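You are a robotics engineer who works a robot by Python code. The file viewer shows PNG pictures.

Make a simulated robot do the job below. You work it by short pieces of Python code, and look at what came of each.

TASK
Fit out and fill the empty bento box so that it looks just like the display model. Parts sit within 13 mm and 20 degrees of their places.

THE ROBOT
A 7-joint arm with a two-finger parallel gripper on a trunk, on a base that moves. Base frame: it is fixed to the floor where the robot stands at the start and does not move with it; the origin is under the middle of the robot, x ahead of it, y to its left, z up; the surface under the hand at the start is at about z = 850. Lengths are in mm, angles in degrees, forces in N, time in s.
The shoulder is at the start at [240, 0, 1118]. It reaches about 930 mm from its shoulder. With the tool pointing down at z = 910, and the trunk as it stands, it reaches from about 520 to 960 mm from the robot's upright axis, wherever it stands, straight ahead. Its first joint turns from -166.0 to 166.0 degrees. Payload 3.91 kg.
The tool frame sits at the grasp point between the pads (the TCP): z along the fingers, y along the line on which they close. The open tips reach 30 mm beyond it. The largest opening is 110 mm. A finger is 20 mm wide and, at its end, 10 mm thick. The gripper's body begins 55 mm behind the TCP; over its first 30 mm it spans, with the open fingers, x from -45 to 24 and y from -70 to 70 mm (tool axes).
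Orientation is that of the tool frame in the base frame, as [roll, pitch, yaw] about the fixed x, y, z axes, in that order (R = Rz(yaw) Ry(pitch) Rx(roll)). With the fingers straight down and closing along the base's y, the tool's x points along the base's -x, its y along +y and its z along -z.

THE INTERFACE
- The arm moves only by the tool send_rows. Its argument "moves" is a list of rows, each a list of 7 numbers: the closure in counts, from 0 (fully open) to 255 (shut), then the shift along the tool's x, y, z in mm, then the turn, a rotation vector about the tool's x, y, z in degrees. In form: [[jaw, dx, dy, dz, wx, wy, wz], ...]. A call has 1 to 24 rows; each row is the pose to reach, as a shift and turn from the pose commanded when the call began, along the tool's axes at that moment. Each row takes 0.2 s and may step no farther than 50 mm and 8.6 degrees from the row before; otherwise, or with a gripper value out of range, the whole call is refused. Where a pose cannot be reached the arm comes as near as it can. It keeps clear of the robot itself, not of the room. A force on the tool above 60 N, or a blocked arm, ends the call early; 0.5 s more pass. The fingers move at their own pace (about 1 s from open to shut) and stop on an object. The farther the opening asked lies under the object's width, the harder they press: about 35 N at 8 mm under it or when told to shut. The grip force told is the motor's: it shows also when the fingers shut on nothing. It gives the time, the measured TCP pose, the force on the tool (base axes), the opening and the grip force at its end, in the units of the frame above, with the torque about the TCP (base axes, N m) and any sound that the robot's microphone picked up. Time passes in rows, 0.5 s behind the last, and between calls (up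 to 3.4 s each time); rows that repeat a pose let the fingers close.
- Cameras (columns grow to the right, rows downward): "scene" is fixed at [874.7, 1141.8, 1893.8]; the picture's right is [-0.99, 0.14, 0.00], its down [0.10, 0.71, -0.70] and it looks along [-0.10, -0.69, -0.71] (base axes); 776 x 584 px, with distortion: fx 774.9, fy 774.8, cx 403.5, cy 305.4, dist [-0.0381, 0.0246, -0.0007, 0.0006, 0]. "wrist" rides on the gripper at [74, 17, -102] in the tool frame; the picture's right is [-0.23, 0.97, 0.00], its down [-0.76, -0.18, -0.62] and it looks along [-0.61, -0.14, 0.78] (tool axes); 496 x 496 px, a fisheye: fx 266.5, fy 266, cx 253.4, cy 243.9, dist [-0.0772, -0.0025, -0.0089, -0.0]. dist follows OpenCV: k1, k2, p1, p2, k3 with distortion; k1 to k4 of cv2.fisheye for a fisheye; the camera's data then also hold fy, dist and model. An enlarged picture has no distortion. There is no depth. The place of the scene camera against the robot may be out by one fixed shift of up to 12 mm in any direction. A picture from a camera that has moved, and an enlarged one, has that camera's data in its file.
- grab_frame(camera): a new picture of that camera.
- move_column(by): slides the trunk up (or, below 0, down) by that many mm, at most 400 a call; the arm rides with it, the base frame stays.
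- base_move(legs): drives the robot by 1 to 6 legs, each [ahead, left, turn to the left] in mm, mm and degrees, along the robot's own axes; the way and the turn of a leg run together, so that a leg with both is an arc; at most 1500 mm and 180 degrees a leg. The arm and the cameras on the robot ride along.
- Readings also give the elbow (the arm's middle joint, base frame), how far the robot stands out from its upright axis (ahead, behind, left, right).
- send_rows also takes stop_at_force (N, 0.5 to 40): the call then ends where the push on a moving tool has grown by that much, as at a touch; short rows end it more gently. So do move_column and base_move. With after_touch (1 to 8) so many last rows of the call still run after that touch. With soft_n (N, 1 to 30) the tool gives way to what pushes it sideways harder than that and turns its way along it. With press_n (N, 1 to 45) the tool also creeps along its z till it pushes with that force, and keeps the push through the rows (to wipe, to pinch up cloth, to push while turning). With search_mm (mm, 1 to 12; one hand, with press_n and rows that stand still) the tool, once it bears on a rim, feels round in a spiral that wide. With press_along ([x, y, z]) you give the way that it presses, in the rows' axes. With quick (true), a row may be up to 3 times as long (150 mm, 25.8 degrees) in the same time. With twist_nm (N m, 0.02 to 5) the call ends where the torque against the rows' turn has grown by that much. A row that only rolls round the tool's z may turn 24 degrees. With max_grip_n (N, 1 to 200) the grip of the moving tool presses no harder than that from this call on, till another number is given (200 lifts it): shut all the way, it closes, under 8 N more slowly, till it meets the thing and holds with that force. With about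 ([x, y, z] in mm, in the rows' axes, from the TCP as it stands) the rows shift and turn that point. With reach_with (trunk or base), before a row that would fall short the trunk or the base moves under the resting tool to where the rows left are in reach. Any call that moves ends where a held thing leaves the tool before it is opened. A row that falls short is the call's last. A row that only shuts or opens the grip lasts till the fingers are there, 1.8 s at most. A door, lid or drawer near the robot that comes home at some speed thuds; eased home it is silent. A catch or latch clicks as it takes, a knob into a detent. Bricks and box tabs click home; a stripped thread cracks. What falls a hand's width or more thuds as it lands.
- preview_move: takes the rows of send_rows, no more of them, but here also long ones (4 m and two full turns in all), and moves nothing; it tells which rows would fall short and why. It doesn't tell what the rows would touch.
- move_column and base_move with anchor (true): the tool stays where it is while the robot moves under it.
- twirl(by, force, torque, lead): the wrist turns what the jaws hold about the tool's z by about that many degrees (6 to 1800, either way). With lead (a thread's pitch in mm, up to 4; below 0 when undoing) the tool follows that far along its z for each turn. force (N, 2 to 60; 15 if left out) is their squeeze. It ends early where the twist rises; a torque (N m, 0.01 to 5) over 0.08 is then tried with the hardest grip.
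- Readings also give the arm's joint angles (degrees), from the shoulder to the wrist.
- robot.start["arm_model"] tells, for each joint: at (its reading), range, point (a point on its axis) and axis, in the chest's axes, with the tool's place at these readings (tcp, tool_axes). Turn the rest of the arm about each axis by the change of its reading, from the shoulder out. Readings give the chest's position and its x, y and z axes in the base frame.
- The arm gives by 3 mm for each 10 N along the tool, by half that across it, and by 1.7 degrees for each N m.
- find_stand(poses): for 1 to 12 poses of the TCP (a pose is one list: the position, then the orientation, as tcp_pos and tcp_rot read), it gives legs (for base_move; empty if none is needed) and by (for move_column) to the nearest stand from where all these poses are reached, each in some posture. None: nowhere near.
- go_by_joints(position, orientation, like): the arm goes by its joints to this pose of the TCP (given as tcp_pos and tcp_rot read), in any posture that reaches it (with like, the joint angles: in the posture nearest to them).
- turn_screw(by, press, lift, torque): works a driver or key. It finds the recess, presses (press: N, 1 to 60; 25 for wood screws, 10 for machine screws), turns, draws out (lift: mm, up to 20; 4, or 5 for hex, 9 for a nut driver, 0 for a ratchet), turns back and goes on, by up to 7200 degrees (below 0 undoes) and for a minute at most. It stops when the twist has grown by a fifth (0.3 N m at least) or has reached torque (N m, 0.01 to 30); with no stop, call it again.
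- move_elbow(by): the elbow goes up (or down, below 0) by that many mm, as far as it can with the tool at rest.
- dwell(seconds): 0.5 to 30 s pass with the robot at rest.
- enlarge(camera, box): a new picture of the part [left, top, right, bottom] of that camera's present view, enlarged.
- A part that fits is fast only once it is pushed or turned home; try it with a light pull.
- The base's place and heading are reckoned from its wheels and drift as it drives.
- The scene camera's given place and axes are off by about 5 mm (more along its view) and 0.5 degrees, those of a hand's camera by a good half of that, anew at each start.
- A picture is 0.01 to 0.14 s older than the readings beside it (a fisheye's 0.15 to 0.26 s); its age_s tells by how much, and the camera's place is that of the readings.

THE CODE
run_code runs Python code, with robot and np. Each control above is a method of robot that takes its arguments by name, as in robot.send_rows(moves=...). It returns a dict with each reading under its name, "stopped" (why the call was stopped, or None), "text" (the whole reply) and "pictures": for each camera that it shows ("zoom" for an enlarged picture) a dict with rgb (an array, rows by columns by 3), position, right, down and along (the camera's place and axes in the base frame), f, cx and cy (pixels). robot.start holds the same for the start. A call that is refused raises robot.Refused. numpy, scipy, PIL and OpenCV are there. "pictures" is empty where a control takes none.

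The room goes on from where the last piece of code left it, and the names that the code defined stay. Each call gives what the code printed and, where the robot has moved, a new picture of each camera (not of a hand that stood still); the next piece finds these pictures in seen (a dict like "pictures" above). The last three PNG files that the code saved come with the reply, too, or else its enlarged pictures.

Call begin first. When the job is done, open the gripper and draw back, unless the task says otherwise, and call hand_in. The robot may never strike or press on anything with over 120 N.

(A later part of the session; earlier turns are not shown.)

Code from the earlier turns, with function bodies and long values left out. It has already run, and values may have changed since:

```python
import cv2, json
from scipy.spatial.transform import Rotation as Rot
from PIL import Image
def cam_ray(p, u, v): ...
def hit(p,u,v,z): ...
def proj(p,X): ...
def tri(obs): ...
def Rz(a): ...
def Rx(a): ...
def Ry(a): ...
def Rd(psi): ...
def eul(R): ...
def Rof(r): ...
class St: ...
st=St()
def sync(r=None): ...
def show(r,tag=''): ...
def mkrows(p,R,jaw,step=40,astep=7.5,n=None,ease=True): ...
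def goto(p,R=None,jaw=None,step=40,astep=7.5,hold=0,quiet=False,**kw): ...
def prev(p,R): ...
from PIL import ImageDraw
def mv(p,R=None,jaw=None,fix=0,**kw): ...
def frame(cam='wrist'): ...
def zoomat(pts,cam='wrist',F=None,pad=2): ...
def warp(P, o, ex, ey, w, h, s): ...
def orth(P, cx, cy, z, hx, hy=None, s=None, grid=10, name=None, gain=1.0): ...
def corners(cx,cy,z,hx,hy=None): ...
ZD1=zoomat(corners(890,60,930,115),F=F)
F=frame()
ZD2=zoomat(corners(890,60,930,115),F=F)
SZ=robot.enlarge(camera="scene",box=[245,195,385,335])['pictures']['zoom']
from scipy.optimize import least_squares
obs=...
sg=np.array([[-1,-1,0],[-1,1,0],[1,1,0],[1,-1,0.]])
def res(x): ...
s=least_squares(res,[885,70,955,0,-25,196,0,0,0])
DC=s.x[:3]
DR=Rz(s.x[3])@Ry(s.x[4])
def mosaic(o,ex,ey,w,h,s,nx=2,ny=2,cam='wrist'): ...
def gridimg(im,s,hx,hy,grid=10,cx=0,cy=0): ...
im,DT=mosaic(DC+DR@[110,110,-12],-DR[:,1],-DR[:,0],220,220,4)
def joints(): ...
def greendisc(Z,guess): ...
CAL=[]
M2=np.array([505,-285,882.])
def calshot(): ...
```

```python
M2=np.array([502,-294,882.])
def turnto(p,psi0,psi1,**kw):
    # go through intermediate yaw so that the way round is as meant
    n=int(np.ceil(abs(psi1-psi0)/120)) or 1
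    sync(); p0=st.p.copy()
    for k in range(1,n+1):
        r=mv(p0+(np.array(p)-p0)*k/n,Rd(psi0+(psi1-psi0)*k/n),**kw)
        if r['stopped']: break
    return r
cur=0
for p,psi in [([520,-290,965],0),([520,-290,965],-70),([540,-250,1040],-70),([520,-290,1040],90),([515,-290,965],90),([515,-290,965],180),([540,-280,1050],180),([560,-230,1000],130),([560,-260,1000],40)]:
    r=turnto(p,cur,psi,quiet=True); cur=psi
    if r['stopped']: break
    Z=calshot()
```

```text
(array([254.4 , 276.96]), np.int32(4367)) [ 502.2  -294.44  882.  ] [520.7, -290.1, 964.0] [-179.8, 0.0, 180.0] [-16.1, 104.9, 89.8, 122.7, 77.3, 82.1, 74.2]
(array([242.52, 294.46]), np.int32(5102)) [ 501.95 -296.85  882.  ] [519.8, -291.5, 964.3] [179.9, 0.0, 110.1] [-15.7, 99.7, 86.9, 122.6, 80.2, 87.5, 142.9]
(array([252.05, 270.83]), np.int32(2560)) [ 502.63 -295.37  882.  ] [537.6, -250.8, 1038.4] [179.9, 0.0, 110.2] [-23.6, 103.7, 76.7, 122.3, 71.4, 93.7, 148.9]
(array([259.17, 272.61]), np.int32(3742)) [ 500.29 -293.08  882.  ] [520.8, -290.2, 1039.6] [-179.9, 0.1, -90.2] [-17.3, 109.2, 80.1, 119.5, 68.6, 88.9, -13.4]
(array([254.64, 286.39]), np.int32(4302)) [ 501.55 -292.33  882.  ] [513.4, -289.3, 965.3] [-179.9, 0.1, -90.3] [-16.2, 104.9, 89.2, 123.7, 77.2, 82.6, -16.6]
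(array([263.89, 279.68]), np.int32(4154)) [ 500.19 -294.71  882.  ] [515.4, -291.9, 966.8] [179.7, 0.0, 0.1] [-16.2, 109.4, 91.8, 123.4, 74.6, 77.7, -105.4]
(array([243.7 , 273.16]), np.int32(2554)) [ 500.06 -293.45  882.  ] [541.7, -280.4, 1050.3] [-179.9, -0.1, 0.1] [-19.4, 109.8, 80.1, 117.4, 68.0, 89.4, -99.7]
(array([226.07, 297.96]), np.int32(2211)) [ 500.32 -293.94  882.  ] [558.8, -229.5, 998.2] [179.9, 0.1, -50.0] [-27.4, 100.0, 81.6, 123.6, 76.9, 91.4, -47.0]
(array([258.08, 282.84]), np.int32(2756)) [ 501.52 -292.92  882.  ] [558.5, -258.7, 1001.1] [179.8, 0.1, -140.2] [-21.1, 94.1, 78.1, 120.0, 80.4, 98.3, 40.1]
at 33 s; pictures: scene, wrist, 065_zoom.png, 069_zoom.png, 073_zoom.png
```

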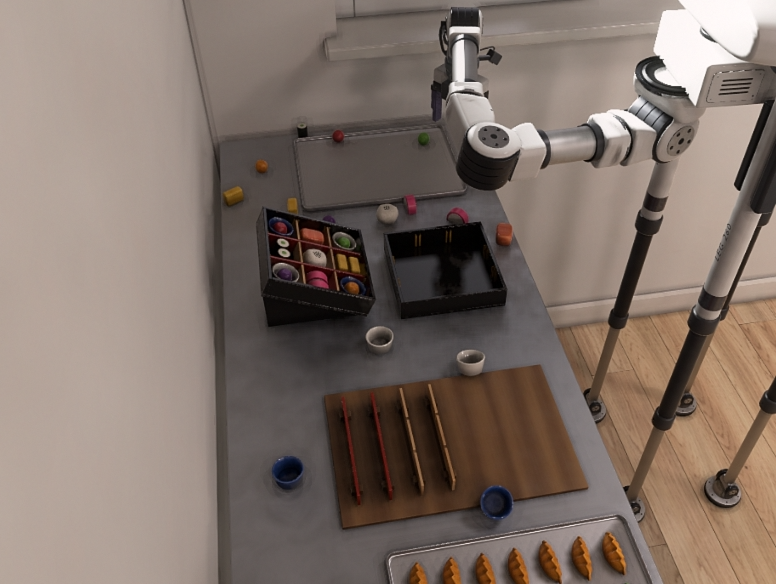

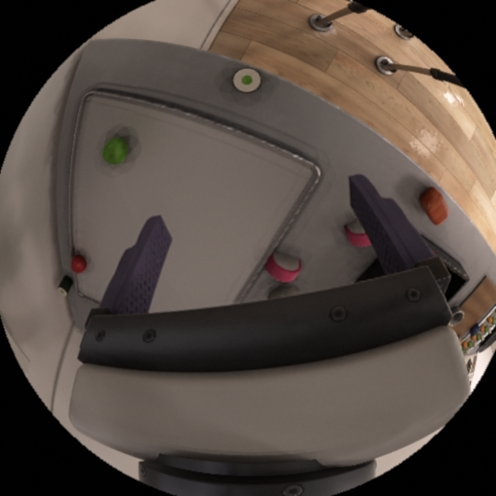

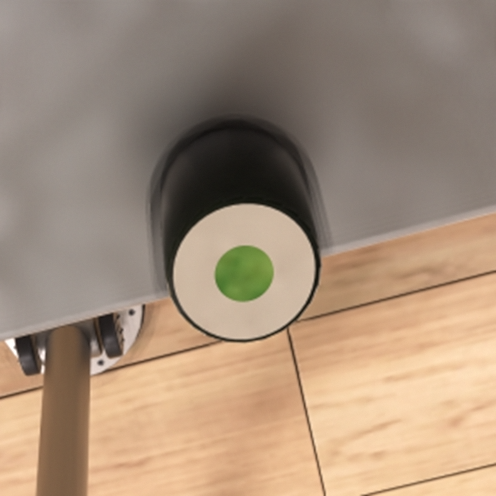

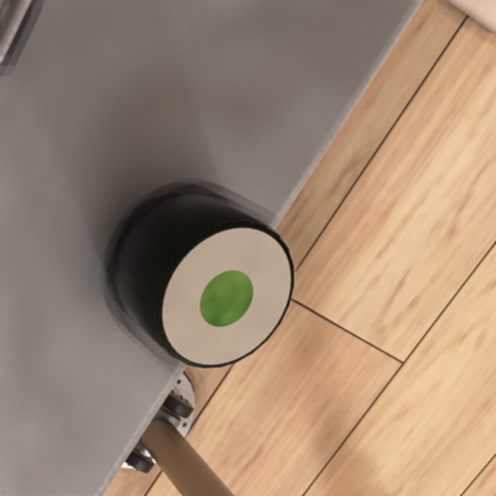

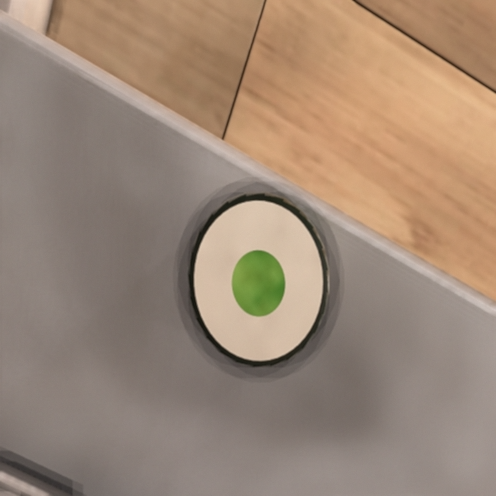

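```python
for Z,uv,p,R in CAL:
    print(R.T@(Z['position']-p), R.T@Z['along']*100, R.T@Z['right']*100)
def corr(P,x):
    Q=dict(P); C=np.stack([P['right'],P['down'],P['along']],1)
    C2=C@Rot.from_rotvec(x[3:6],degrees=True).as_matrix()
    Q['position']=np.array(P['position'])+C@x[:3]; Q['right'],Q['down'],Q['along']=C2.T
    return Q
def res(x):
    o=[]
    for Z,uv,p,R in CAL:
        Q=corr(Z,x); oo,d=cam_ray(Q,*uv); e=(x[6:9]-oo); e=e-d*(e@d); o+=list(e/0.4)
    return o+list(x[:3]/2.5)+list(x[3:6]/0.3)
s=least_squares(res,[0]*6+list(M2));print(s.x);print(np.array(s.fun[:-6]).reshape(-1,3)*.4)
print(np.sqrt(np.diag(np.linalg.inv(s.jac.T@s.jac))))
```

```text
[  73.42   17.31 -100.93] [-60.72 -14.25  78.16] [-22.76  97.37   0.07]
[  74.     15.94 -102.16] [-60.76 -13.92  78.2 ] [-22.61  97.41  -0.23]
[  72.35   17.82 -102.87] [-60.63 -14.19  78.25] [-22.7   97.39   0.07]
[  73.45   19.21 -102.57] [-60.55 -14.03  78.34] [-22.59  97.41  -0.02]
[  73.68   17.26 -104.36] [-60.67 -14.15  78.22] [-22.83  97.35  -0.11]
[  73.01   15.74 -101.56] [-60.6  -14.26  78.25] [-22.74  97.38   0.13]
[  75.17   16.07 -102.02] [-60.54 -14.19  78.32] [-22.7   97.38   0.09]
[  73.95   17.25 -101.5 ] [-60.71 -14.3   78.17] [-22.83  97.36   0.08]
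[  74.21   16.38 -101.9 ] [-60.62 -14.41  78.21] [-23.04  97.31   0.07]
[  72.69   16.94 -102.27] [-60.82 -14.26  78.08] [-22.68  97.39   0.13]
[  -0.35   -0.97   -1.12   -0.18   -0.04    0.01  501.36 -294.2   883.97]
[[ 0.38  0.12  0.03]
 [ 0.54  0.34  0.12]
 [-0.11  1.02 -0.44]
 [-0.79  0.01  0.08]
 [ 0.7  -0.   -0.01]
 [-0.42 -0.31 -0.13]
 [-0.36  0.3   0.2 ]
 [ 0.02 -1.12 -0.03]
 [-0.34  0.18  0.15]
 [ 0.38 -0.54  0.02]]
[0.66 1.68 2.01 0.16 0.17 0.19 0.22 0.2  2.73]
at 33 s; pictures: none, as the robot has not moved
```

```python
TC=np.mean([R.T@(Z['position']-p) for Z,uv,p,R in CAL],0); 
RC=Rot.from_matrix([R.T@np.stack([Z['right'],Z['down'],Z['along']],1) for Z,uv,p,R in CAL]).mean().as_matrix()
print(TC,RC*100)
def withpose(Z,p,R,w):
    Q=dict(Z); Q['position']=(1-w)*Z['position']+w*(p+R@np.array([74,17,-102]))
    C=(1-w)*np.stack([Z['right'],Z['down'],Z['along']],1)+w*R@RC; Q['right'],Q['down'],Q['along']=C.T; return Q
for w in (0,.25,.5,1):
    def res(x):
        o=[]
        for Z,uv,p,R in CAL:
            Q=corr(withpose(Z,p,R,w),x); oo,d=cam_ray(Q,*uv); e=(x[6:9]-oo); e=e-d*(e@d); o+=list(e/0.4)
        return o+list(x[:3]/2.5)+list(x[3:6]/0.3)
    s=least_squares(res,[0]*6+list(M2));print(w,s.x,np.sqrt(np.mean(np.array(s.fun[:-6])**2)*1.5)*.4)
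for i in range(4):
    r=robot.dwell(seconds=0.5); F=frame(); print(r['tcp_pos'],r['tcp_rot'],F['position'],F['along']*100,r['joint angles'])
```

```text
[  73.59   16.99 -102.21] [[-22.75 -76.17 -60.66]
 [ 97.38 -17.78 -14.19]
 [  0.03 -62.3   78.22]]
0 [  -0.35   -0.97   -1.12   -0.18   -0.04    0.01  501.36 -294.2   883.97] 0.5182805656288404
0.25 [  -0.9    -0.69   -0.86   -0.15    0.1     0.06  501.2  -294.23  884.35] 0.4127372398879689
0.5 [  -1.44   -0.41   -0.62   -0.12    0.23    0.1   501.05 -294.26  884.74] 0.3427666938893346
1 [  -2.49    0.17   -0.14   -0.05    0.49    0.2   500.74 -294.32  885.56] 0.38668772514942806
[558.5, -258.6, 1001.1] [179.8, 0.0, -140.1] [ 492.  -292.7 1103.3] [ 55.78  28.32 -78.02] [-21.1, 94.1, 78.1, 120.0, 80.4, 98.3, 40.1]
[558.5, -258.6, 1001.1] [179.8, 0.0, -140.1] [ 492.  -292.7 1103.3] [ 55.78  28.32 -78.02] [-21.1, 94.1, 78.1, 120.0, 80.4, 98.3, 40.1]
[558.5, -258.6, 1001.1] [179.8, 0.0, -140.1] [ 492.  -292.7 1103.3] [ 55.78  28.32 -78.02] [-21.1, 94.1, 78.1, 120.0, 80.4, 98.3, 40.1]
[558.5, -258.6, 1001.0] [179.8, 0.0, -140.1] [ 492.  -292.7 1103.3] [ 55.78  28.32 -78.02] [-21.1, 94.1, 78.1, 120.0, 80.4, 98.3, 40.1]
at 35 s; pictures: scene, wrist
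```

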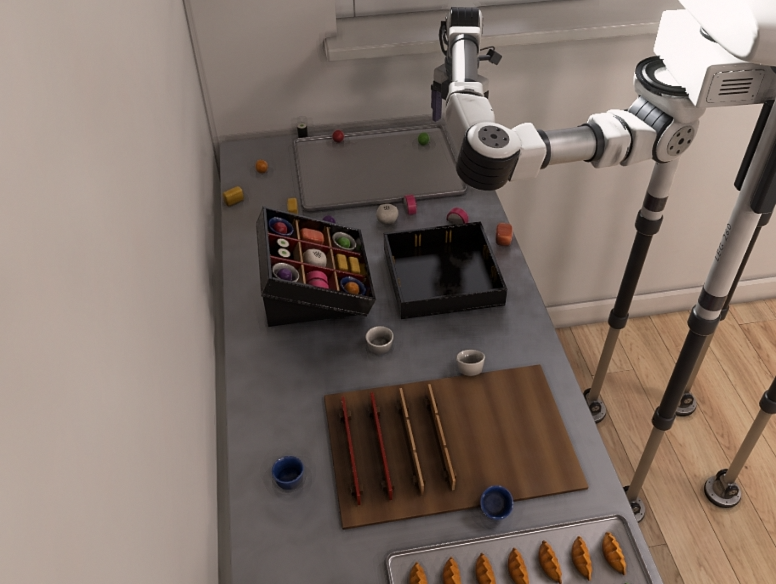

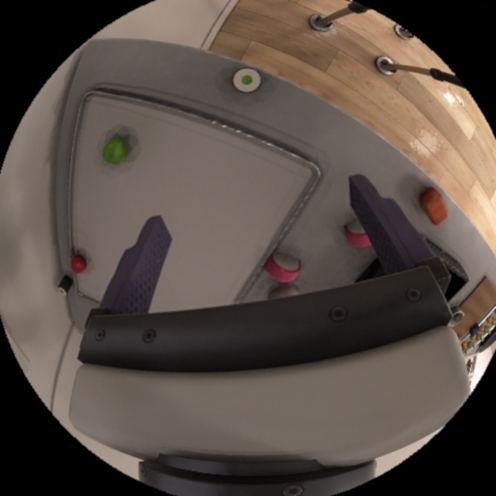

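```python
XC=np.array([-1.44,-0.41,-0.62,-0.12,0.23,0.1])
def fixcam(P):
    r=st.last
    return corr(withpose(P,np.array(r['tcp_pos']),Rof(r),0.5),XC)
def frame(cam='wrist'):
    P=robot.grab_frame(camera=cam)['pictures'][cam]
    return fixcam(P) if cam=='wrist' else P
def zoomat(pts,cam='wrist',F=None,pad=2):
    F=F or frame(cam)
    uv=proj(F,pts); H,Wd=F['rgb'].shape[:2]
    l,t=uv.min(0)-pad; rr,b=uv.max(0)+pad
    box=[int(max(0,l)),int(max(0,t)),int(min(Wd-1,np.ceil(rr))),int(min(H-1,np.ceil(b)))]
    Z=robot.enlarge(camera=cam,box=box)['pictures']['zoom']
    return fixcam(Z) if cam=='wrist' else Z
def blend(r,k=0.35):
    st.p=st.p+k*(np.array(r['tcp_pos'])-st.p)
    st.R=st.R@Rot.from_rotvec(k*Rot.from_matrix(st.R.T@Rof(r)).as_rotvec()).as_matrix()
def mv(p,R=None,jaw=None,k=0.35,**kw):
    if R is None: R=st.Rt
    st.Rt=R
    kw.setdefault('quiet',True)
    r=goto(p,R,jaw,**kw)
    if not r['stopped'] and k: blend(r,k)
    return r
st.psi=40; st.Rt=Rd(40)
def go(p,psi=None,**kw):
    if psi is None: psi=st.psi
    n=int(np.ceil(abs(psi-st.psi)/120)) or 1
    p0=st.p.copy(); psi0=st.psi
    for k in range(1,n+1):
        st.psi=psi0+(psi-psi0)*k/n
        r=mv(p0+(np.array(p,float)-p0)*k/n,Rd(st.psi),**kw)
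        if r['stopped']: raise RuntimeError('stopped: '+str(r['stopped']))
    return r
def settle(t=0.5):
    r=robot.dwell(seconds=t); st.last=r; return r
def top(cx,cy,z,hx,hy=None,s=4,nx=1,ny=1,grid=10,name=None,gain=1):
    hy=hy or hx
    im,T=mosaic([cx+hx,cy+hy,z],[0,-1,0],[-1,0,0],2*hy,2*hx,s,nx,ny)
    if gain!=1: im=(255*(im/255.)**(1/gain)).astype(np.uint8)
    I=gridimg(im,s,hx,hy,grid,cx,cy)
    if name: I.save(name)
    return im,T
sync()
go([600,-100,1060],0)
go([690,55,1030],0); r=settle(); show(r)
imB1,TB1=top(645,72,885,115,s=4,nx=2,ny=2,name='box1.png',gain=1.4)
```

```text
t 39.2 p [690.9, 56.5, 1028.6] rot [-179.8, -0.1, -179.7] F [0.0, 0.4, 1.0] gap 110.0 gf 0.0 stop None
at 39 s; pictures: scene, wrist, box1.png
```

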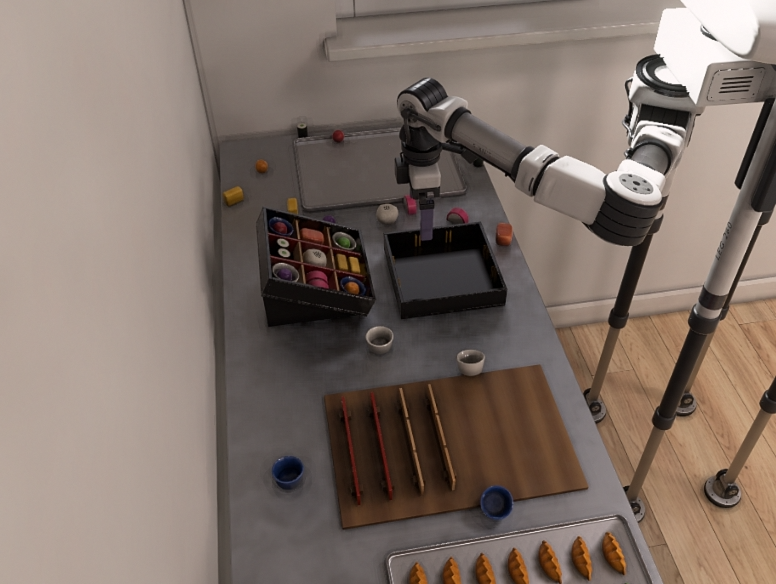

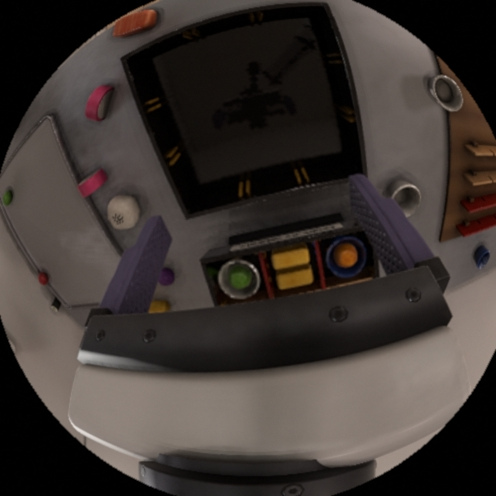

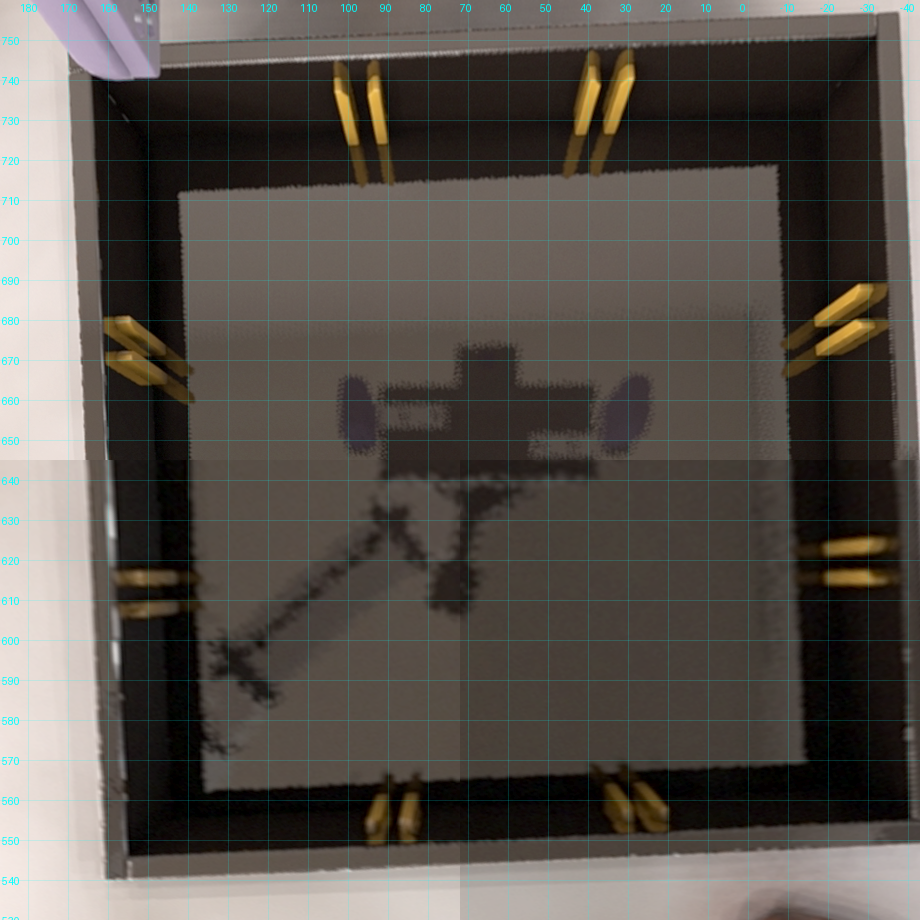

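```python
go([605,80,1030],180); r=settle(); show(r); print(r['joint angles'])
imB2,TB2=top(645,65,885,115,s=4,nx=2,ny=2,name='box2.png',gain=1.4)
```

```text
t 45.2 p [605.1, 80.7, 1030.0] rot [-179.8, -0.2, -0.1] F [0.9, -0.3, 1.5] gap 110.0 gf 0.1 stop None
[-79.0, 109.6, 80.2, 125.8, 68.8, 86.2, -47.7]
at 45 s; pictures: scene, wrist, box2.png
```

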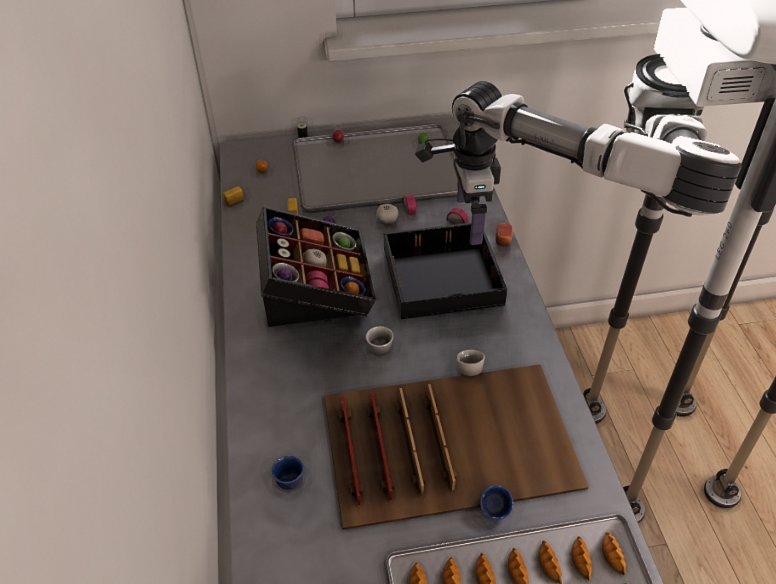

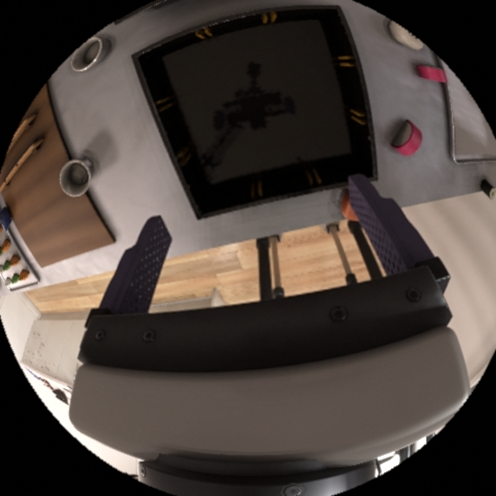

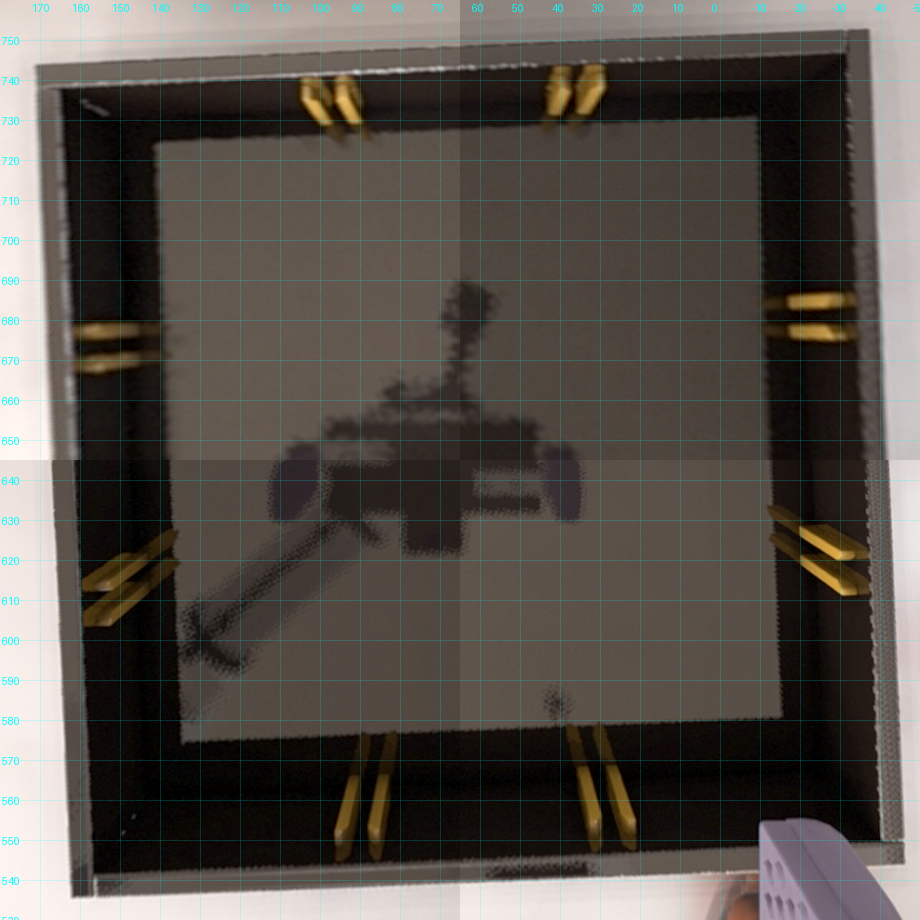

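```python
go([620,60,1060],90)
P=[[865,445,900,180,0,-90],[712,445,900,180,0,-90],[960,478,880,180,0,-90],[652,575,880,180,0,-90],[585,0,880,180,0,180],[705,130,880,180,0,180],[645,65,900,180,0,-90]]
print(robot.find_stand(poses=P)['text'])
r=robot.base_move(legs=[[50,250,0]]); st.last=r; print(r['text']); sync()
```

```text
legs: [[75.0, 300.0, 0.0]]
by: 0.0
clock: 51.3
tcp_pos: [669.4, 312.0, 1060.0]
tcp_rot: [180.0, 0.0, -89.9]
force: [-0.6, 0.3, 0.5]
torque: [-0.03, -0.01, 0.01]
finger_gap: 110.0
grip_force: 0.0
joint angles: [-72.5, 103.1, 73.1, 121.9, 69.9, 97.0, 37.5]
elbow: [427.1, 574.2, 1211.3]
trunk travel left (down, up): [-632.0, 50.0]
robot x, y, heading: [52.8, 247.9, 0.1]
stands out: [690.0, 340.0, 393.0, 340.0]
chest position: [189.7, 251.9, 1116.8]
chest axes: [[1.0, 0.0027, 0.0], [-0.0027, 1.0, -0.0002], [0.0, 0.0002, 1.0]]
at 51 s; pictures: scene, wrist
```

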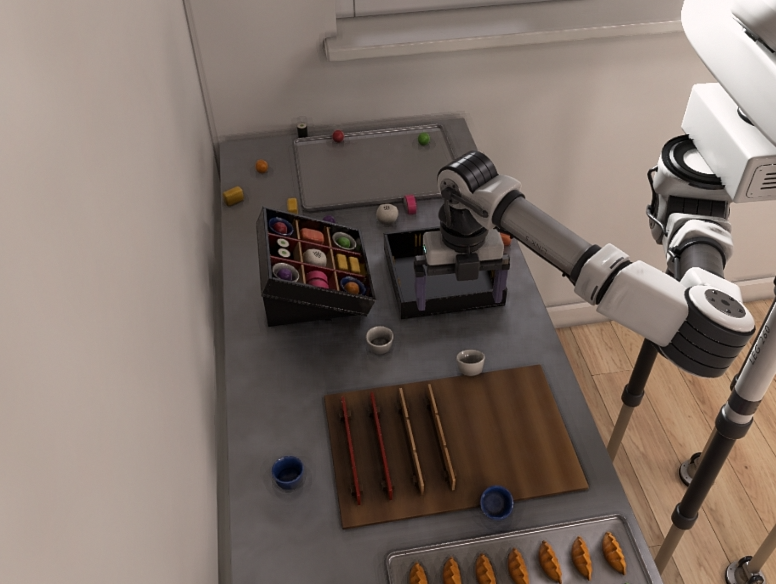

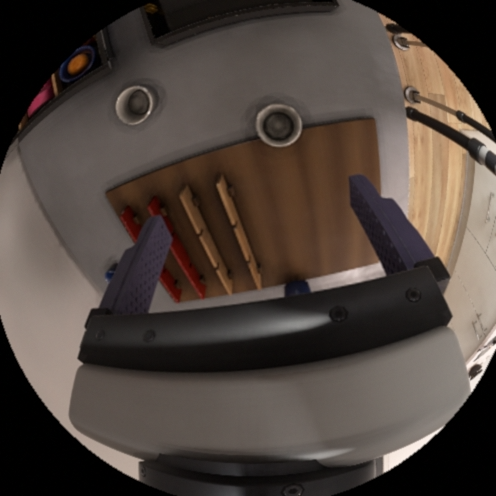

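```python
r=robot.base_move(legs=[[25,50,0]]); st.last=r; sync(); show(r); print(r['robot x, y, heading'])
go([700,425,1000],0); r=settle(); show(r); print(r['joint angles'])
imD1,TD1=top(790,440,895,115,s=4,nx=2,ny=2,name='div1.png')
im,T=mosaic([716,550,915],[0,-1,0],[0,0,-1],220,70,4,2,1); Image.fromarray(im).save('side.png')
```

```text
t 52.7 p [694.1, 362.5, 1059.2] rot [180.0, 0.0, -89.9] F [0.6, -0.4, 0.3] gap 110.0 gf 0.0 stop None
[73.9, 302.4, -0.1]
 t 56.1 p [700.4, 425.1, 1000.4] rot [180.0, 0.1, 180.0] F [-0.4, -1.0, 0.3] gap 110.0 gf 0.0 stop None
[-78.6, 95.0, 78.6, 121.5, 79.7, 97.1, 136.2]
at 56 s; pictures: scene, wrist, div1.png, side.png
```

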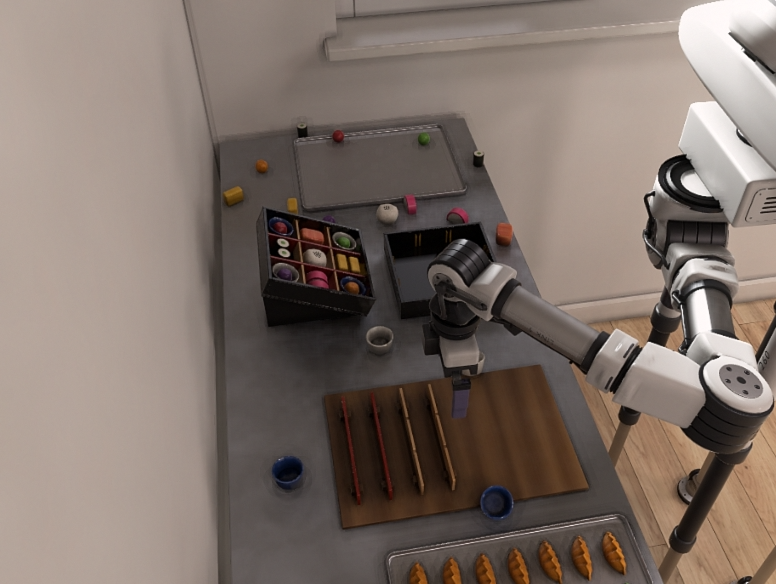

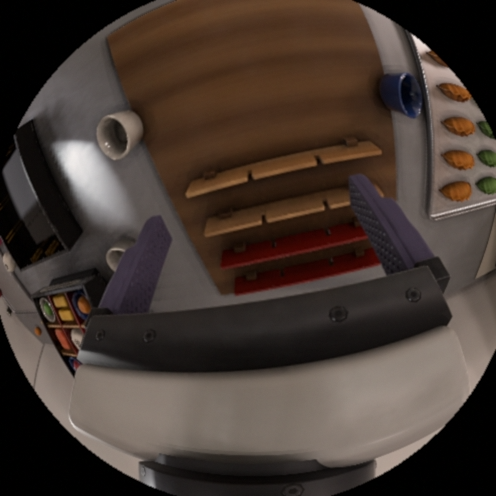

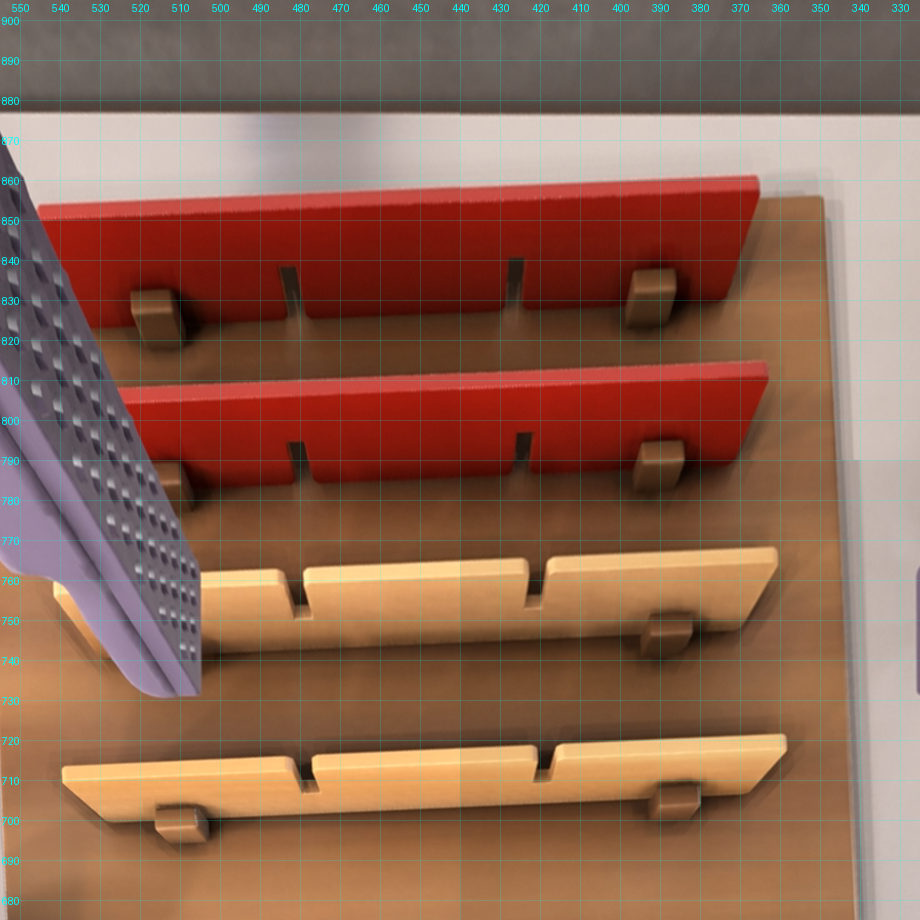

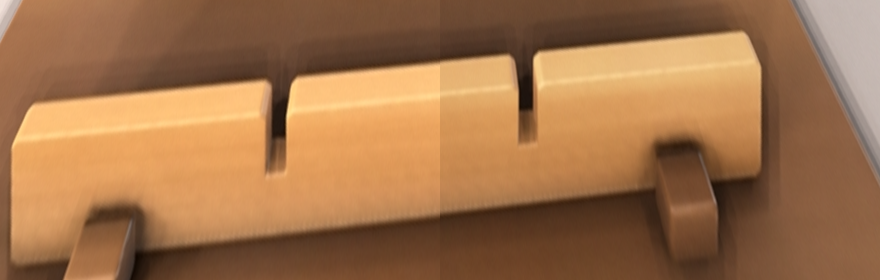

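```python
CD1=TD1[0]['position']
go([790,490,1010],90); r=settle(); show(r); print(r['joint angles'])
imD2,TD2=top(790,450,895,115,s=4,nx=2,ny=2,name='div2.png'); CD2=TD2[0]['position']; print(CD1,CD2)
```

```text
t 59.6 p [790.1, 491.9, 1010.6] rot [-180.0, 0.0, -89.9] F [0.2, -0.1, 0.3] gap 110.0 gf 0.1 stop None
[-72.1, 100.9, 85.0, 99.2, 78.4, 93.0, 62.3]
[ 625.09  441.51 1102.51] [ 774.71  417.12 1112.58]
at 60 s; pictures: scene, wrist, div2.png
```

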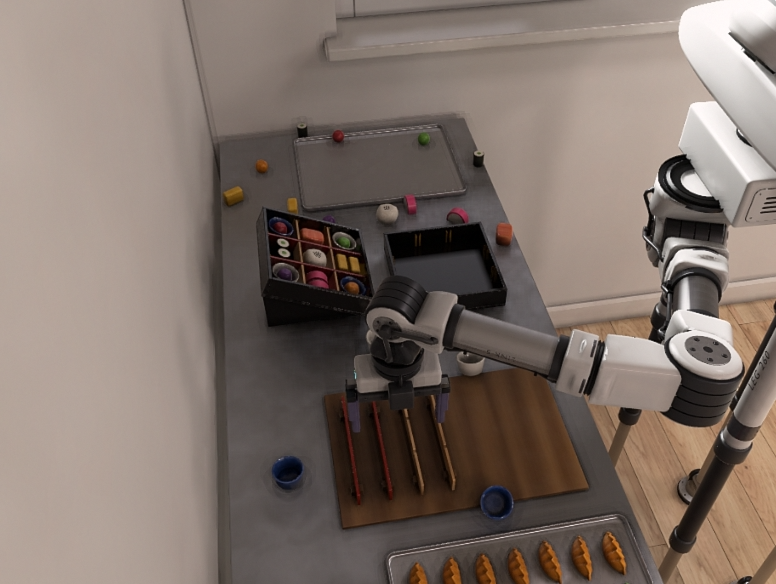

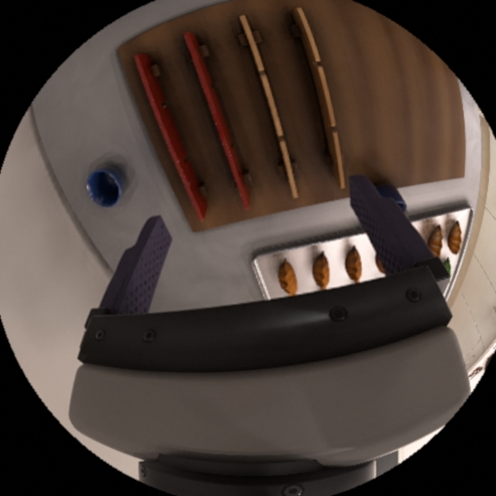

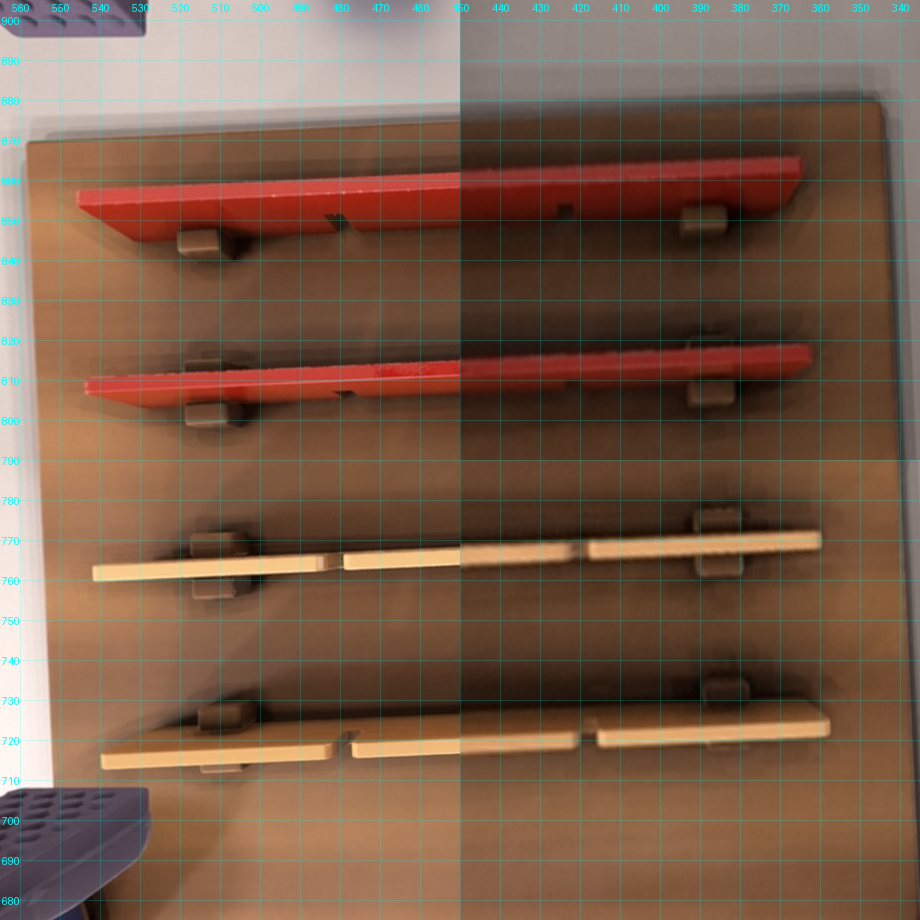

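```python
def triP(items):
    A=np.zeros((3,3));b=np.zeros(3);rays=[]
    for o,X in items:
        d=np.array(X,float)-o; d/=np.linalg.norm(d); M=np.eye(3)-np.outer(d,d);A+=M;b+=M@o;rays.append((o,M))
    X=np.linalg.solve(A,b)
    return X,[round(float(np.linalg.norm(M@(X-o))),2) for o,M in rays]
f1=lambda c,r:[905-r/4,555-c/4,895]; f2=lambda c,r:[905-r/4,565-c/4,895]
E={}
for n,a,b in [('W1L',(62,775),(101,762)),('W1R',(787,742),(830,727)),('W2L',(54,588),(93,574)),('W2R',(777,555),(821,540)),('R1R',(767,369),(812,353)),('R2L',(39,212),(77,198)),('R2R',(759,183),(802,164)),
   ('W1 bottomL',(106,821),(170,728)),('R2 bottomR',(726,299),(787,207))]:
    X,e=triP([(CD1,f1(*a)),(CD2,f2(*b))]); E[n]=X; print(n,X,e)
go([660,110,1030],90); r=settle(); show(r); print(r['joint angles'])
imB3,TB3=top(645,65,895,115,s=4,nx=2,ny=2,name='box3.png',gain=1.4); print(TB3[0]['position'])
```

```text
W1L [713.24 541.99 890.43] [0.3, 0.3]
W1R [721.97 356.04 889.57] [0.03, 0.03]
W2L [761.19 544.13 890.23] [0.3, 0.3]
W2R [769.91 358.49 889.62] [0.16, 0.16]
R1R [817.88 360.84 889.34] [0.27, 0.27]
R2L [856.98 547.84 890.7 ] [0.39, 0.39]
R2R [866.71 362.86 888.39] [0.04, 0.04]
W1 bottomL [713.6  543.4  855.43] [1.57, 1.57]
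R2 bottomR [866.59 360.72 858.24] [0.72, 0.72]
 t 62.8 p [660.2, 111.5, 1028.1] rot [-179.9, 0.2, -89.8] F [-0.6, 0.2, 0.1] gap 110.0 gf 0.0 stop None
[-35.0, 108.5, 81.2, 122.1, 69.8, 87.6, 2.0]
[ 644.18   36.53 1130.08]
at 63 s; pictures: scene, wrist, box3.png
```

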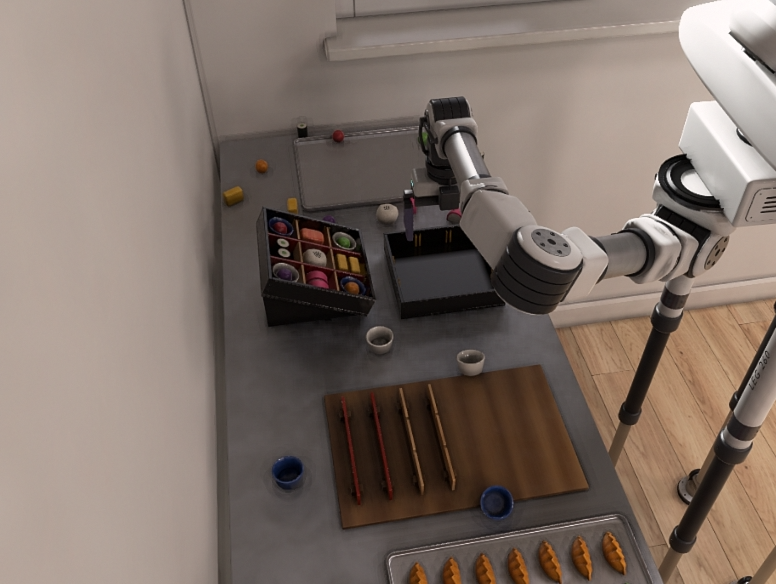

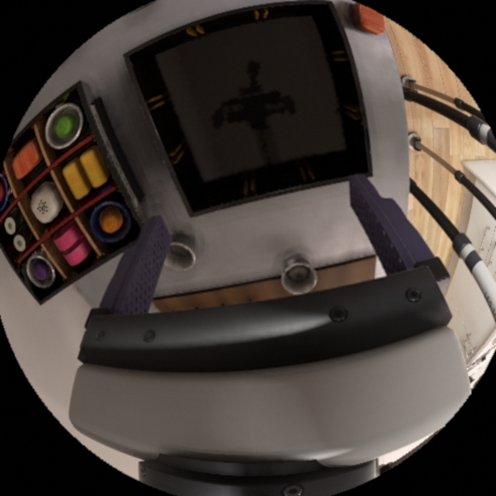

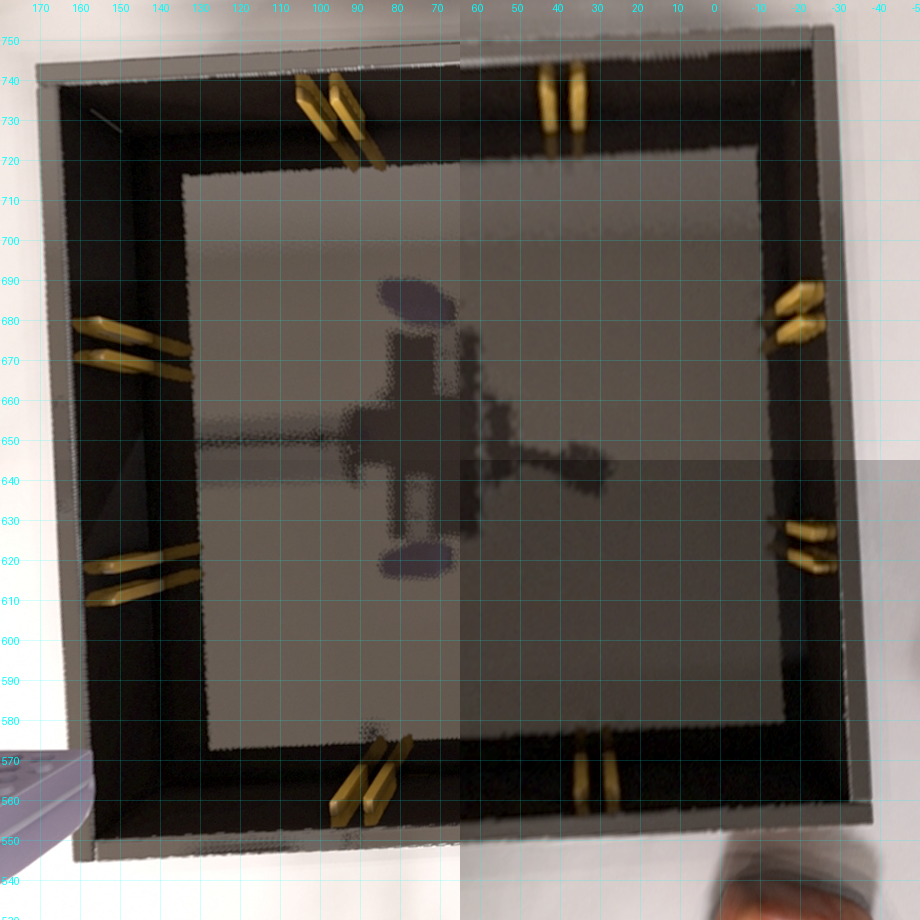

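```python
CB3=TB3[0]['position']
go([640,65,1020],0); r=settle(); show(r); print(r['joint angles'])
imB4,TB4=top(645,65,895,115,s=4,nx=2,ny=2,name='box4.png',gain=1.4); CB4=TB4[0]['position']; print(CB4)
```

```text
t 66.2 p [640.5, 65.3, 1019.1] rot [-179.9, 0.2, -179.9] F [0.6, -0.8, -1.0] gap 110.0 gf 0.1 stop None
[-25.4, 98.8, 77.8, 120.9, 76.3, 95.7, 83.1]
[ 565.74   81.48 1121.34]
at 66 s; pictures: scene, wrist, box4.png
```

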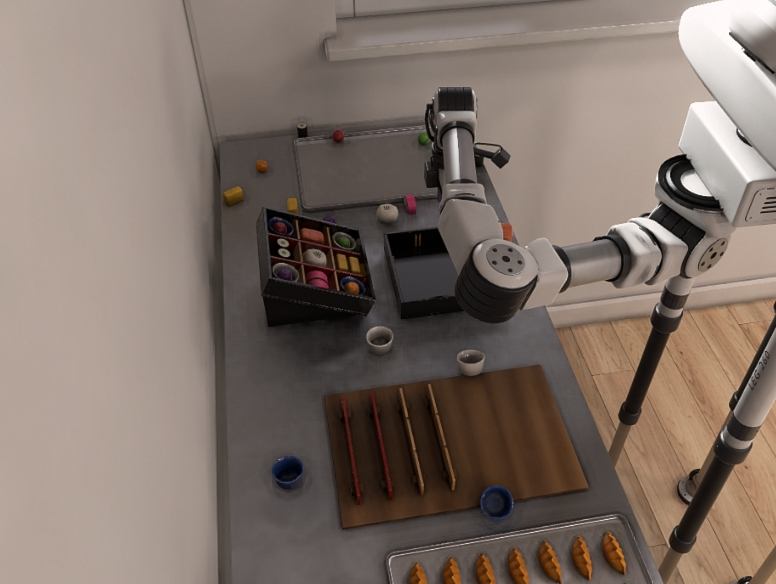

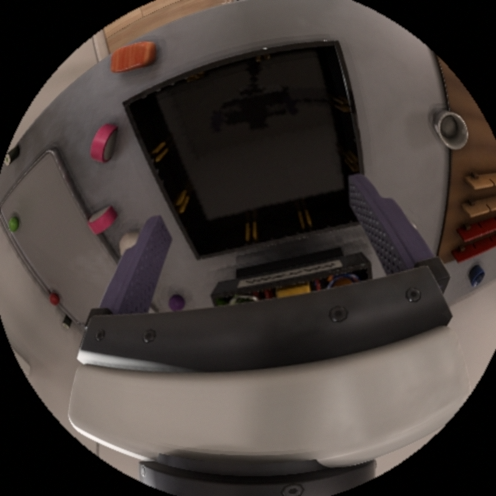

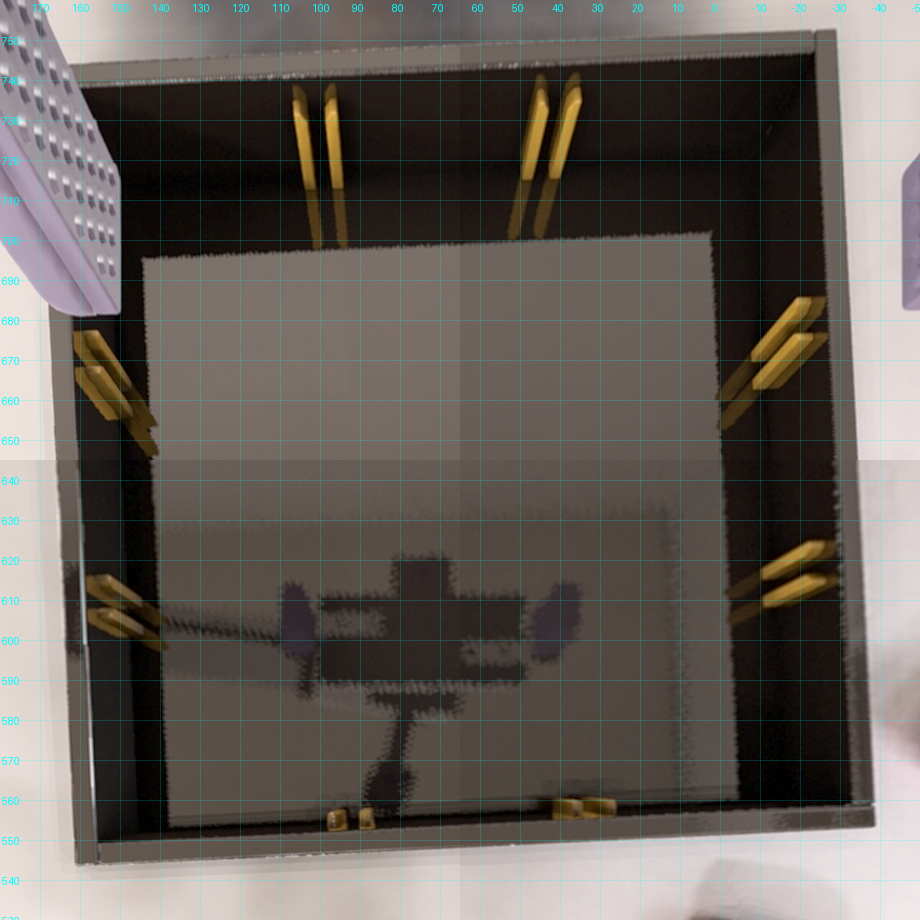

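```python
BC=np.array([648.7,66.3]); BY=2.75
def boxp(a,b,z):
    v=Rz(BY)@[a,b,0]; return np.array([BC[0]+v[0],BC[1]+v[1],z])
def J(mm): return int(round(255*(1-mm/110)))
W1=(E['W1L']+E['W1R'])/2; W2=(E['W2L']+E['W2R'])/2; R2=(E['R2L']+E['R2R'])/2; R1=(W2+R2)/2
print(W1,W2,R1,R2)
go([W1[0],W1[1],1000],92.7,jaw=J(26))
go([W1[0],W1[1],935],92.7); r=settle(); show(r); print(st.p)
im,T=top(W1[0],W1[1],890,30,105,s=4,nx=2,ny=1,name='a.png')
Zf=robot.enlarge(camera='wrist',box=[170,120,350,300])['pictures']['zoom']; Image.fromarray(Zf['rgb']).save('b.png')
```

```text
[717.61 449.01 890.  ] [765.55 451.31 889.92] [813.7  453.33 889.73] [861.84 455.35 889.54]
 t 70.6 p [716.9, 449.0, 935.4] rot [179.8, 0.1, -87.5] F [0.1, -0.3, -0.9] gap 25.5 gf 0.0 stop None
[717.71 449.11 935.28]
at 71 s; pictures: scene, wrist, a.png, b.png
```

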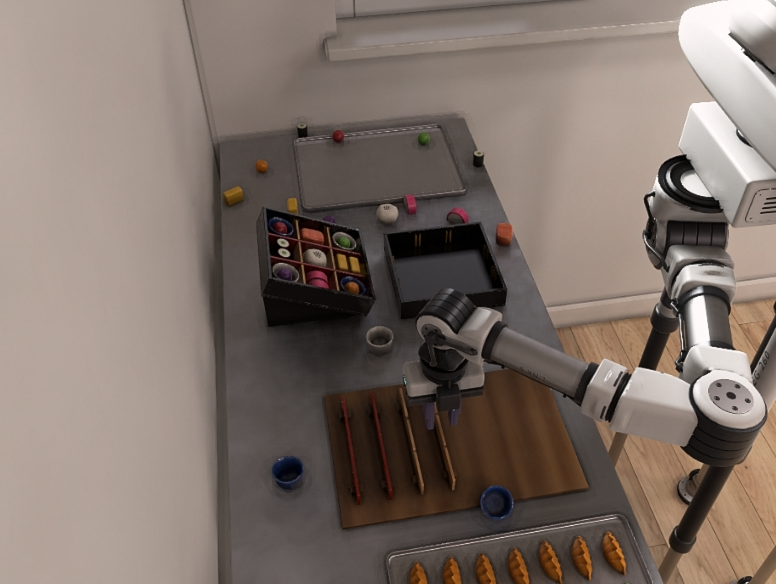

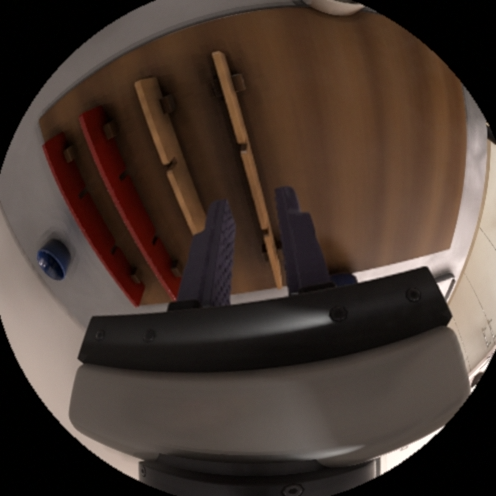

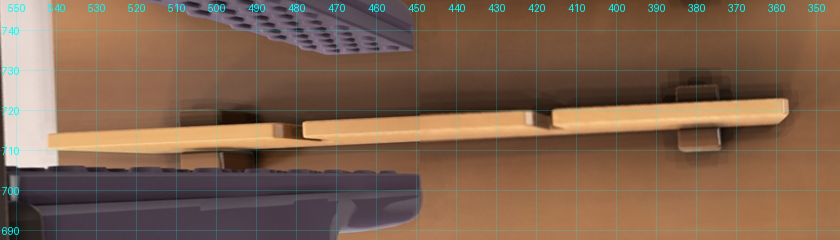

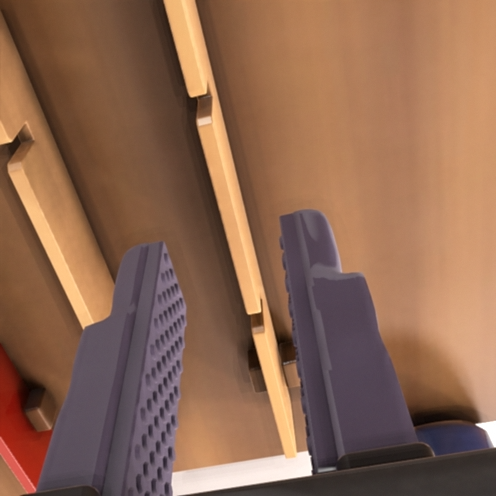

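```python
def toolpose():
    r=st.last; F=robot.grab_frame(camera='wrist')['pictures']['wrist']
    p=np.array(r['tcp_pos']);R=Rof(r); Q=withpose(F,p,R,0.5)
    C=np.stack([Q['right'],Q['down'],Q['along']],1); Rt=Rot.from_matrix(C@RC.T).as_matrix()
    return Q['position']-Rt@np.array([74,17,-102.]),Rt
pt,Rt=toolpose(); print(pt,eul(Rt))
im,T=mosaic(pt+Rt@[10,-45,-50],Rt[:,1],Rt[:,2],90,90,8,1,1)
I=gridimg(im,8,45,45,5,5,0); I.save('a.png')   # vertical label = -z_tool ; horizontal label = -y_tool
im,T=mosaic(pt+Rt@[30,-12.75,-50],-Rt[:,0],Rt[:,2],60,90,8,1,1)
I=gridimg(im,8,45,30,5,5,0); I.save('b.png')
Zs=zoomat(corners(pt[0],pt[1],pt[2],50),cam='scene'); Image.fromarray(Zs['rgb']).save('c.png')
```

```text
[716.78 449.33 935.32] [179.84   0.08 -87.52]
at 71 s; pictures: a.png, b.png, c.png
```

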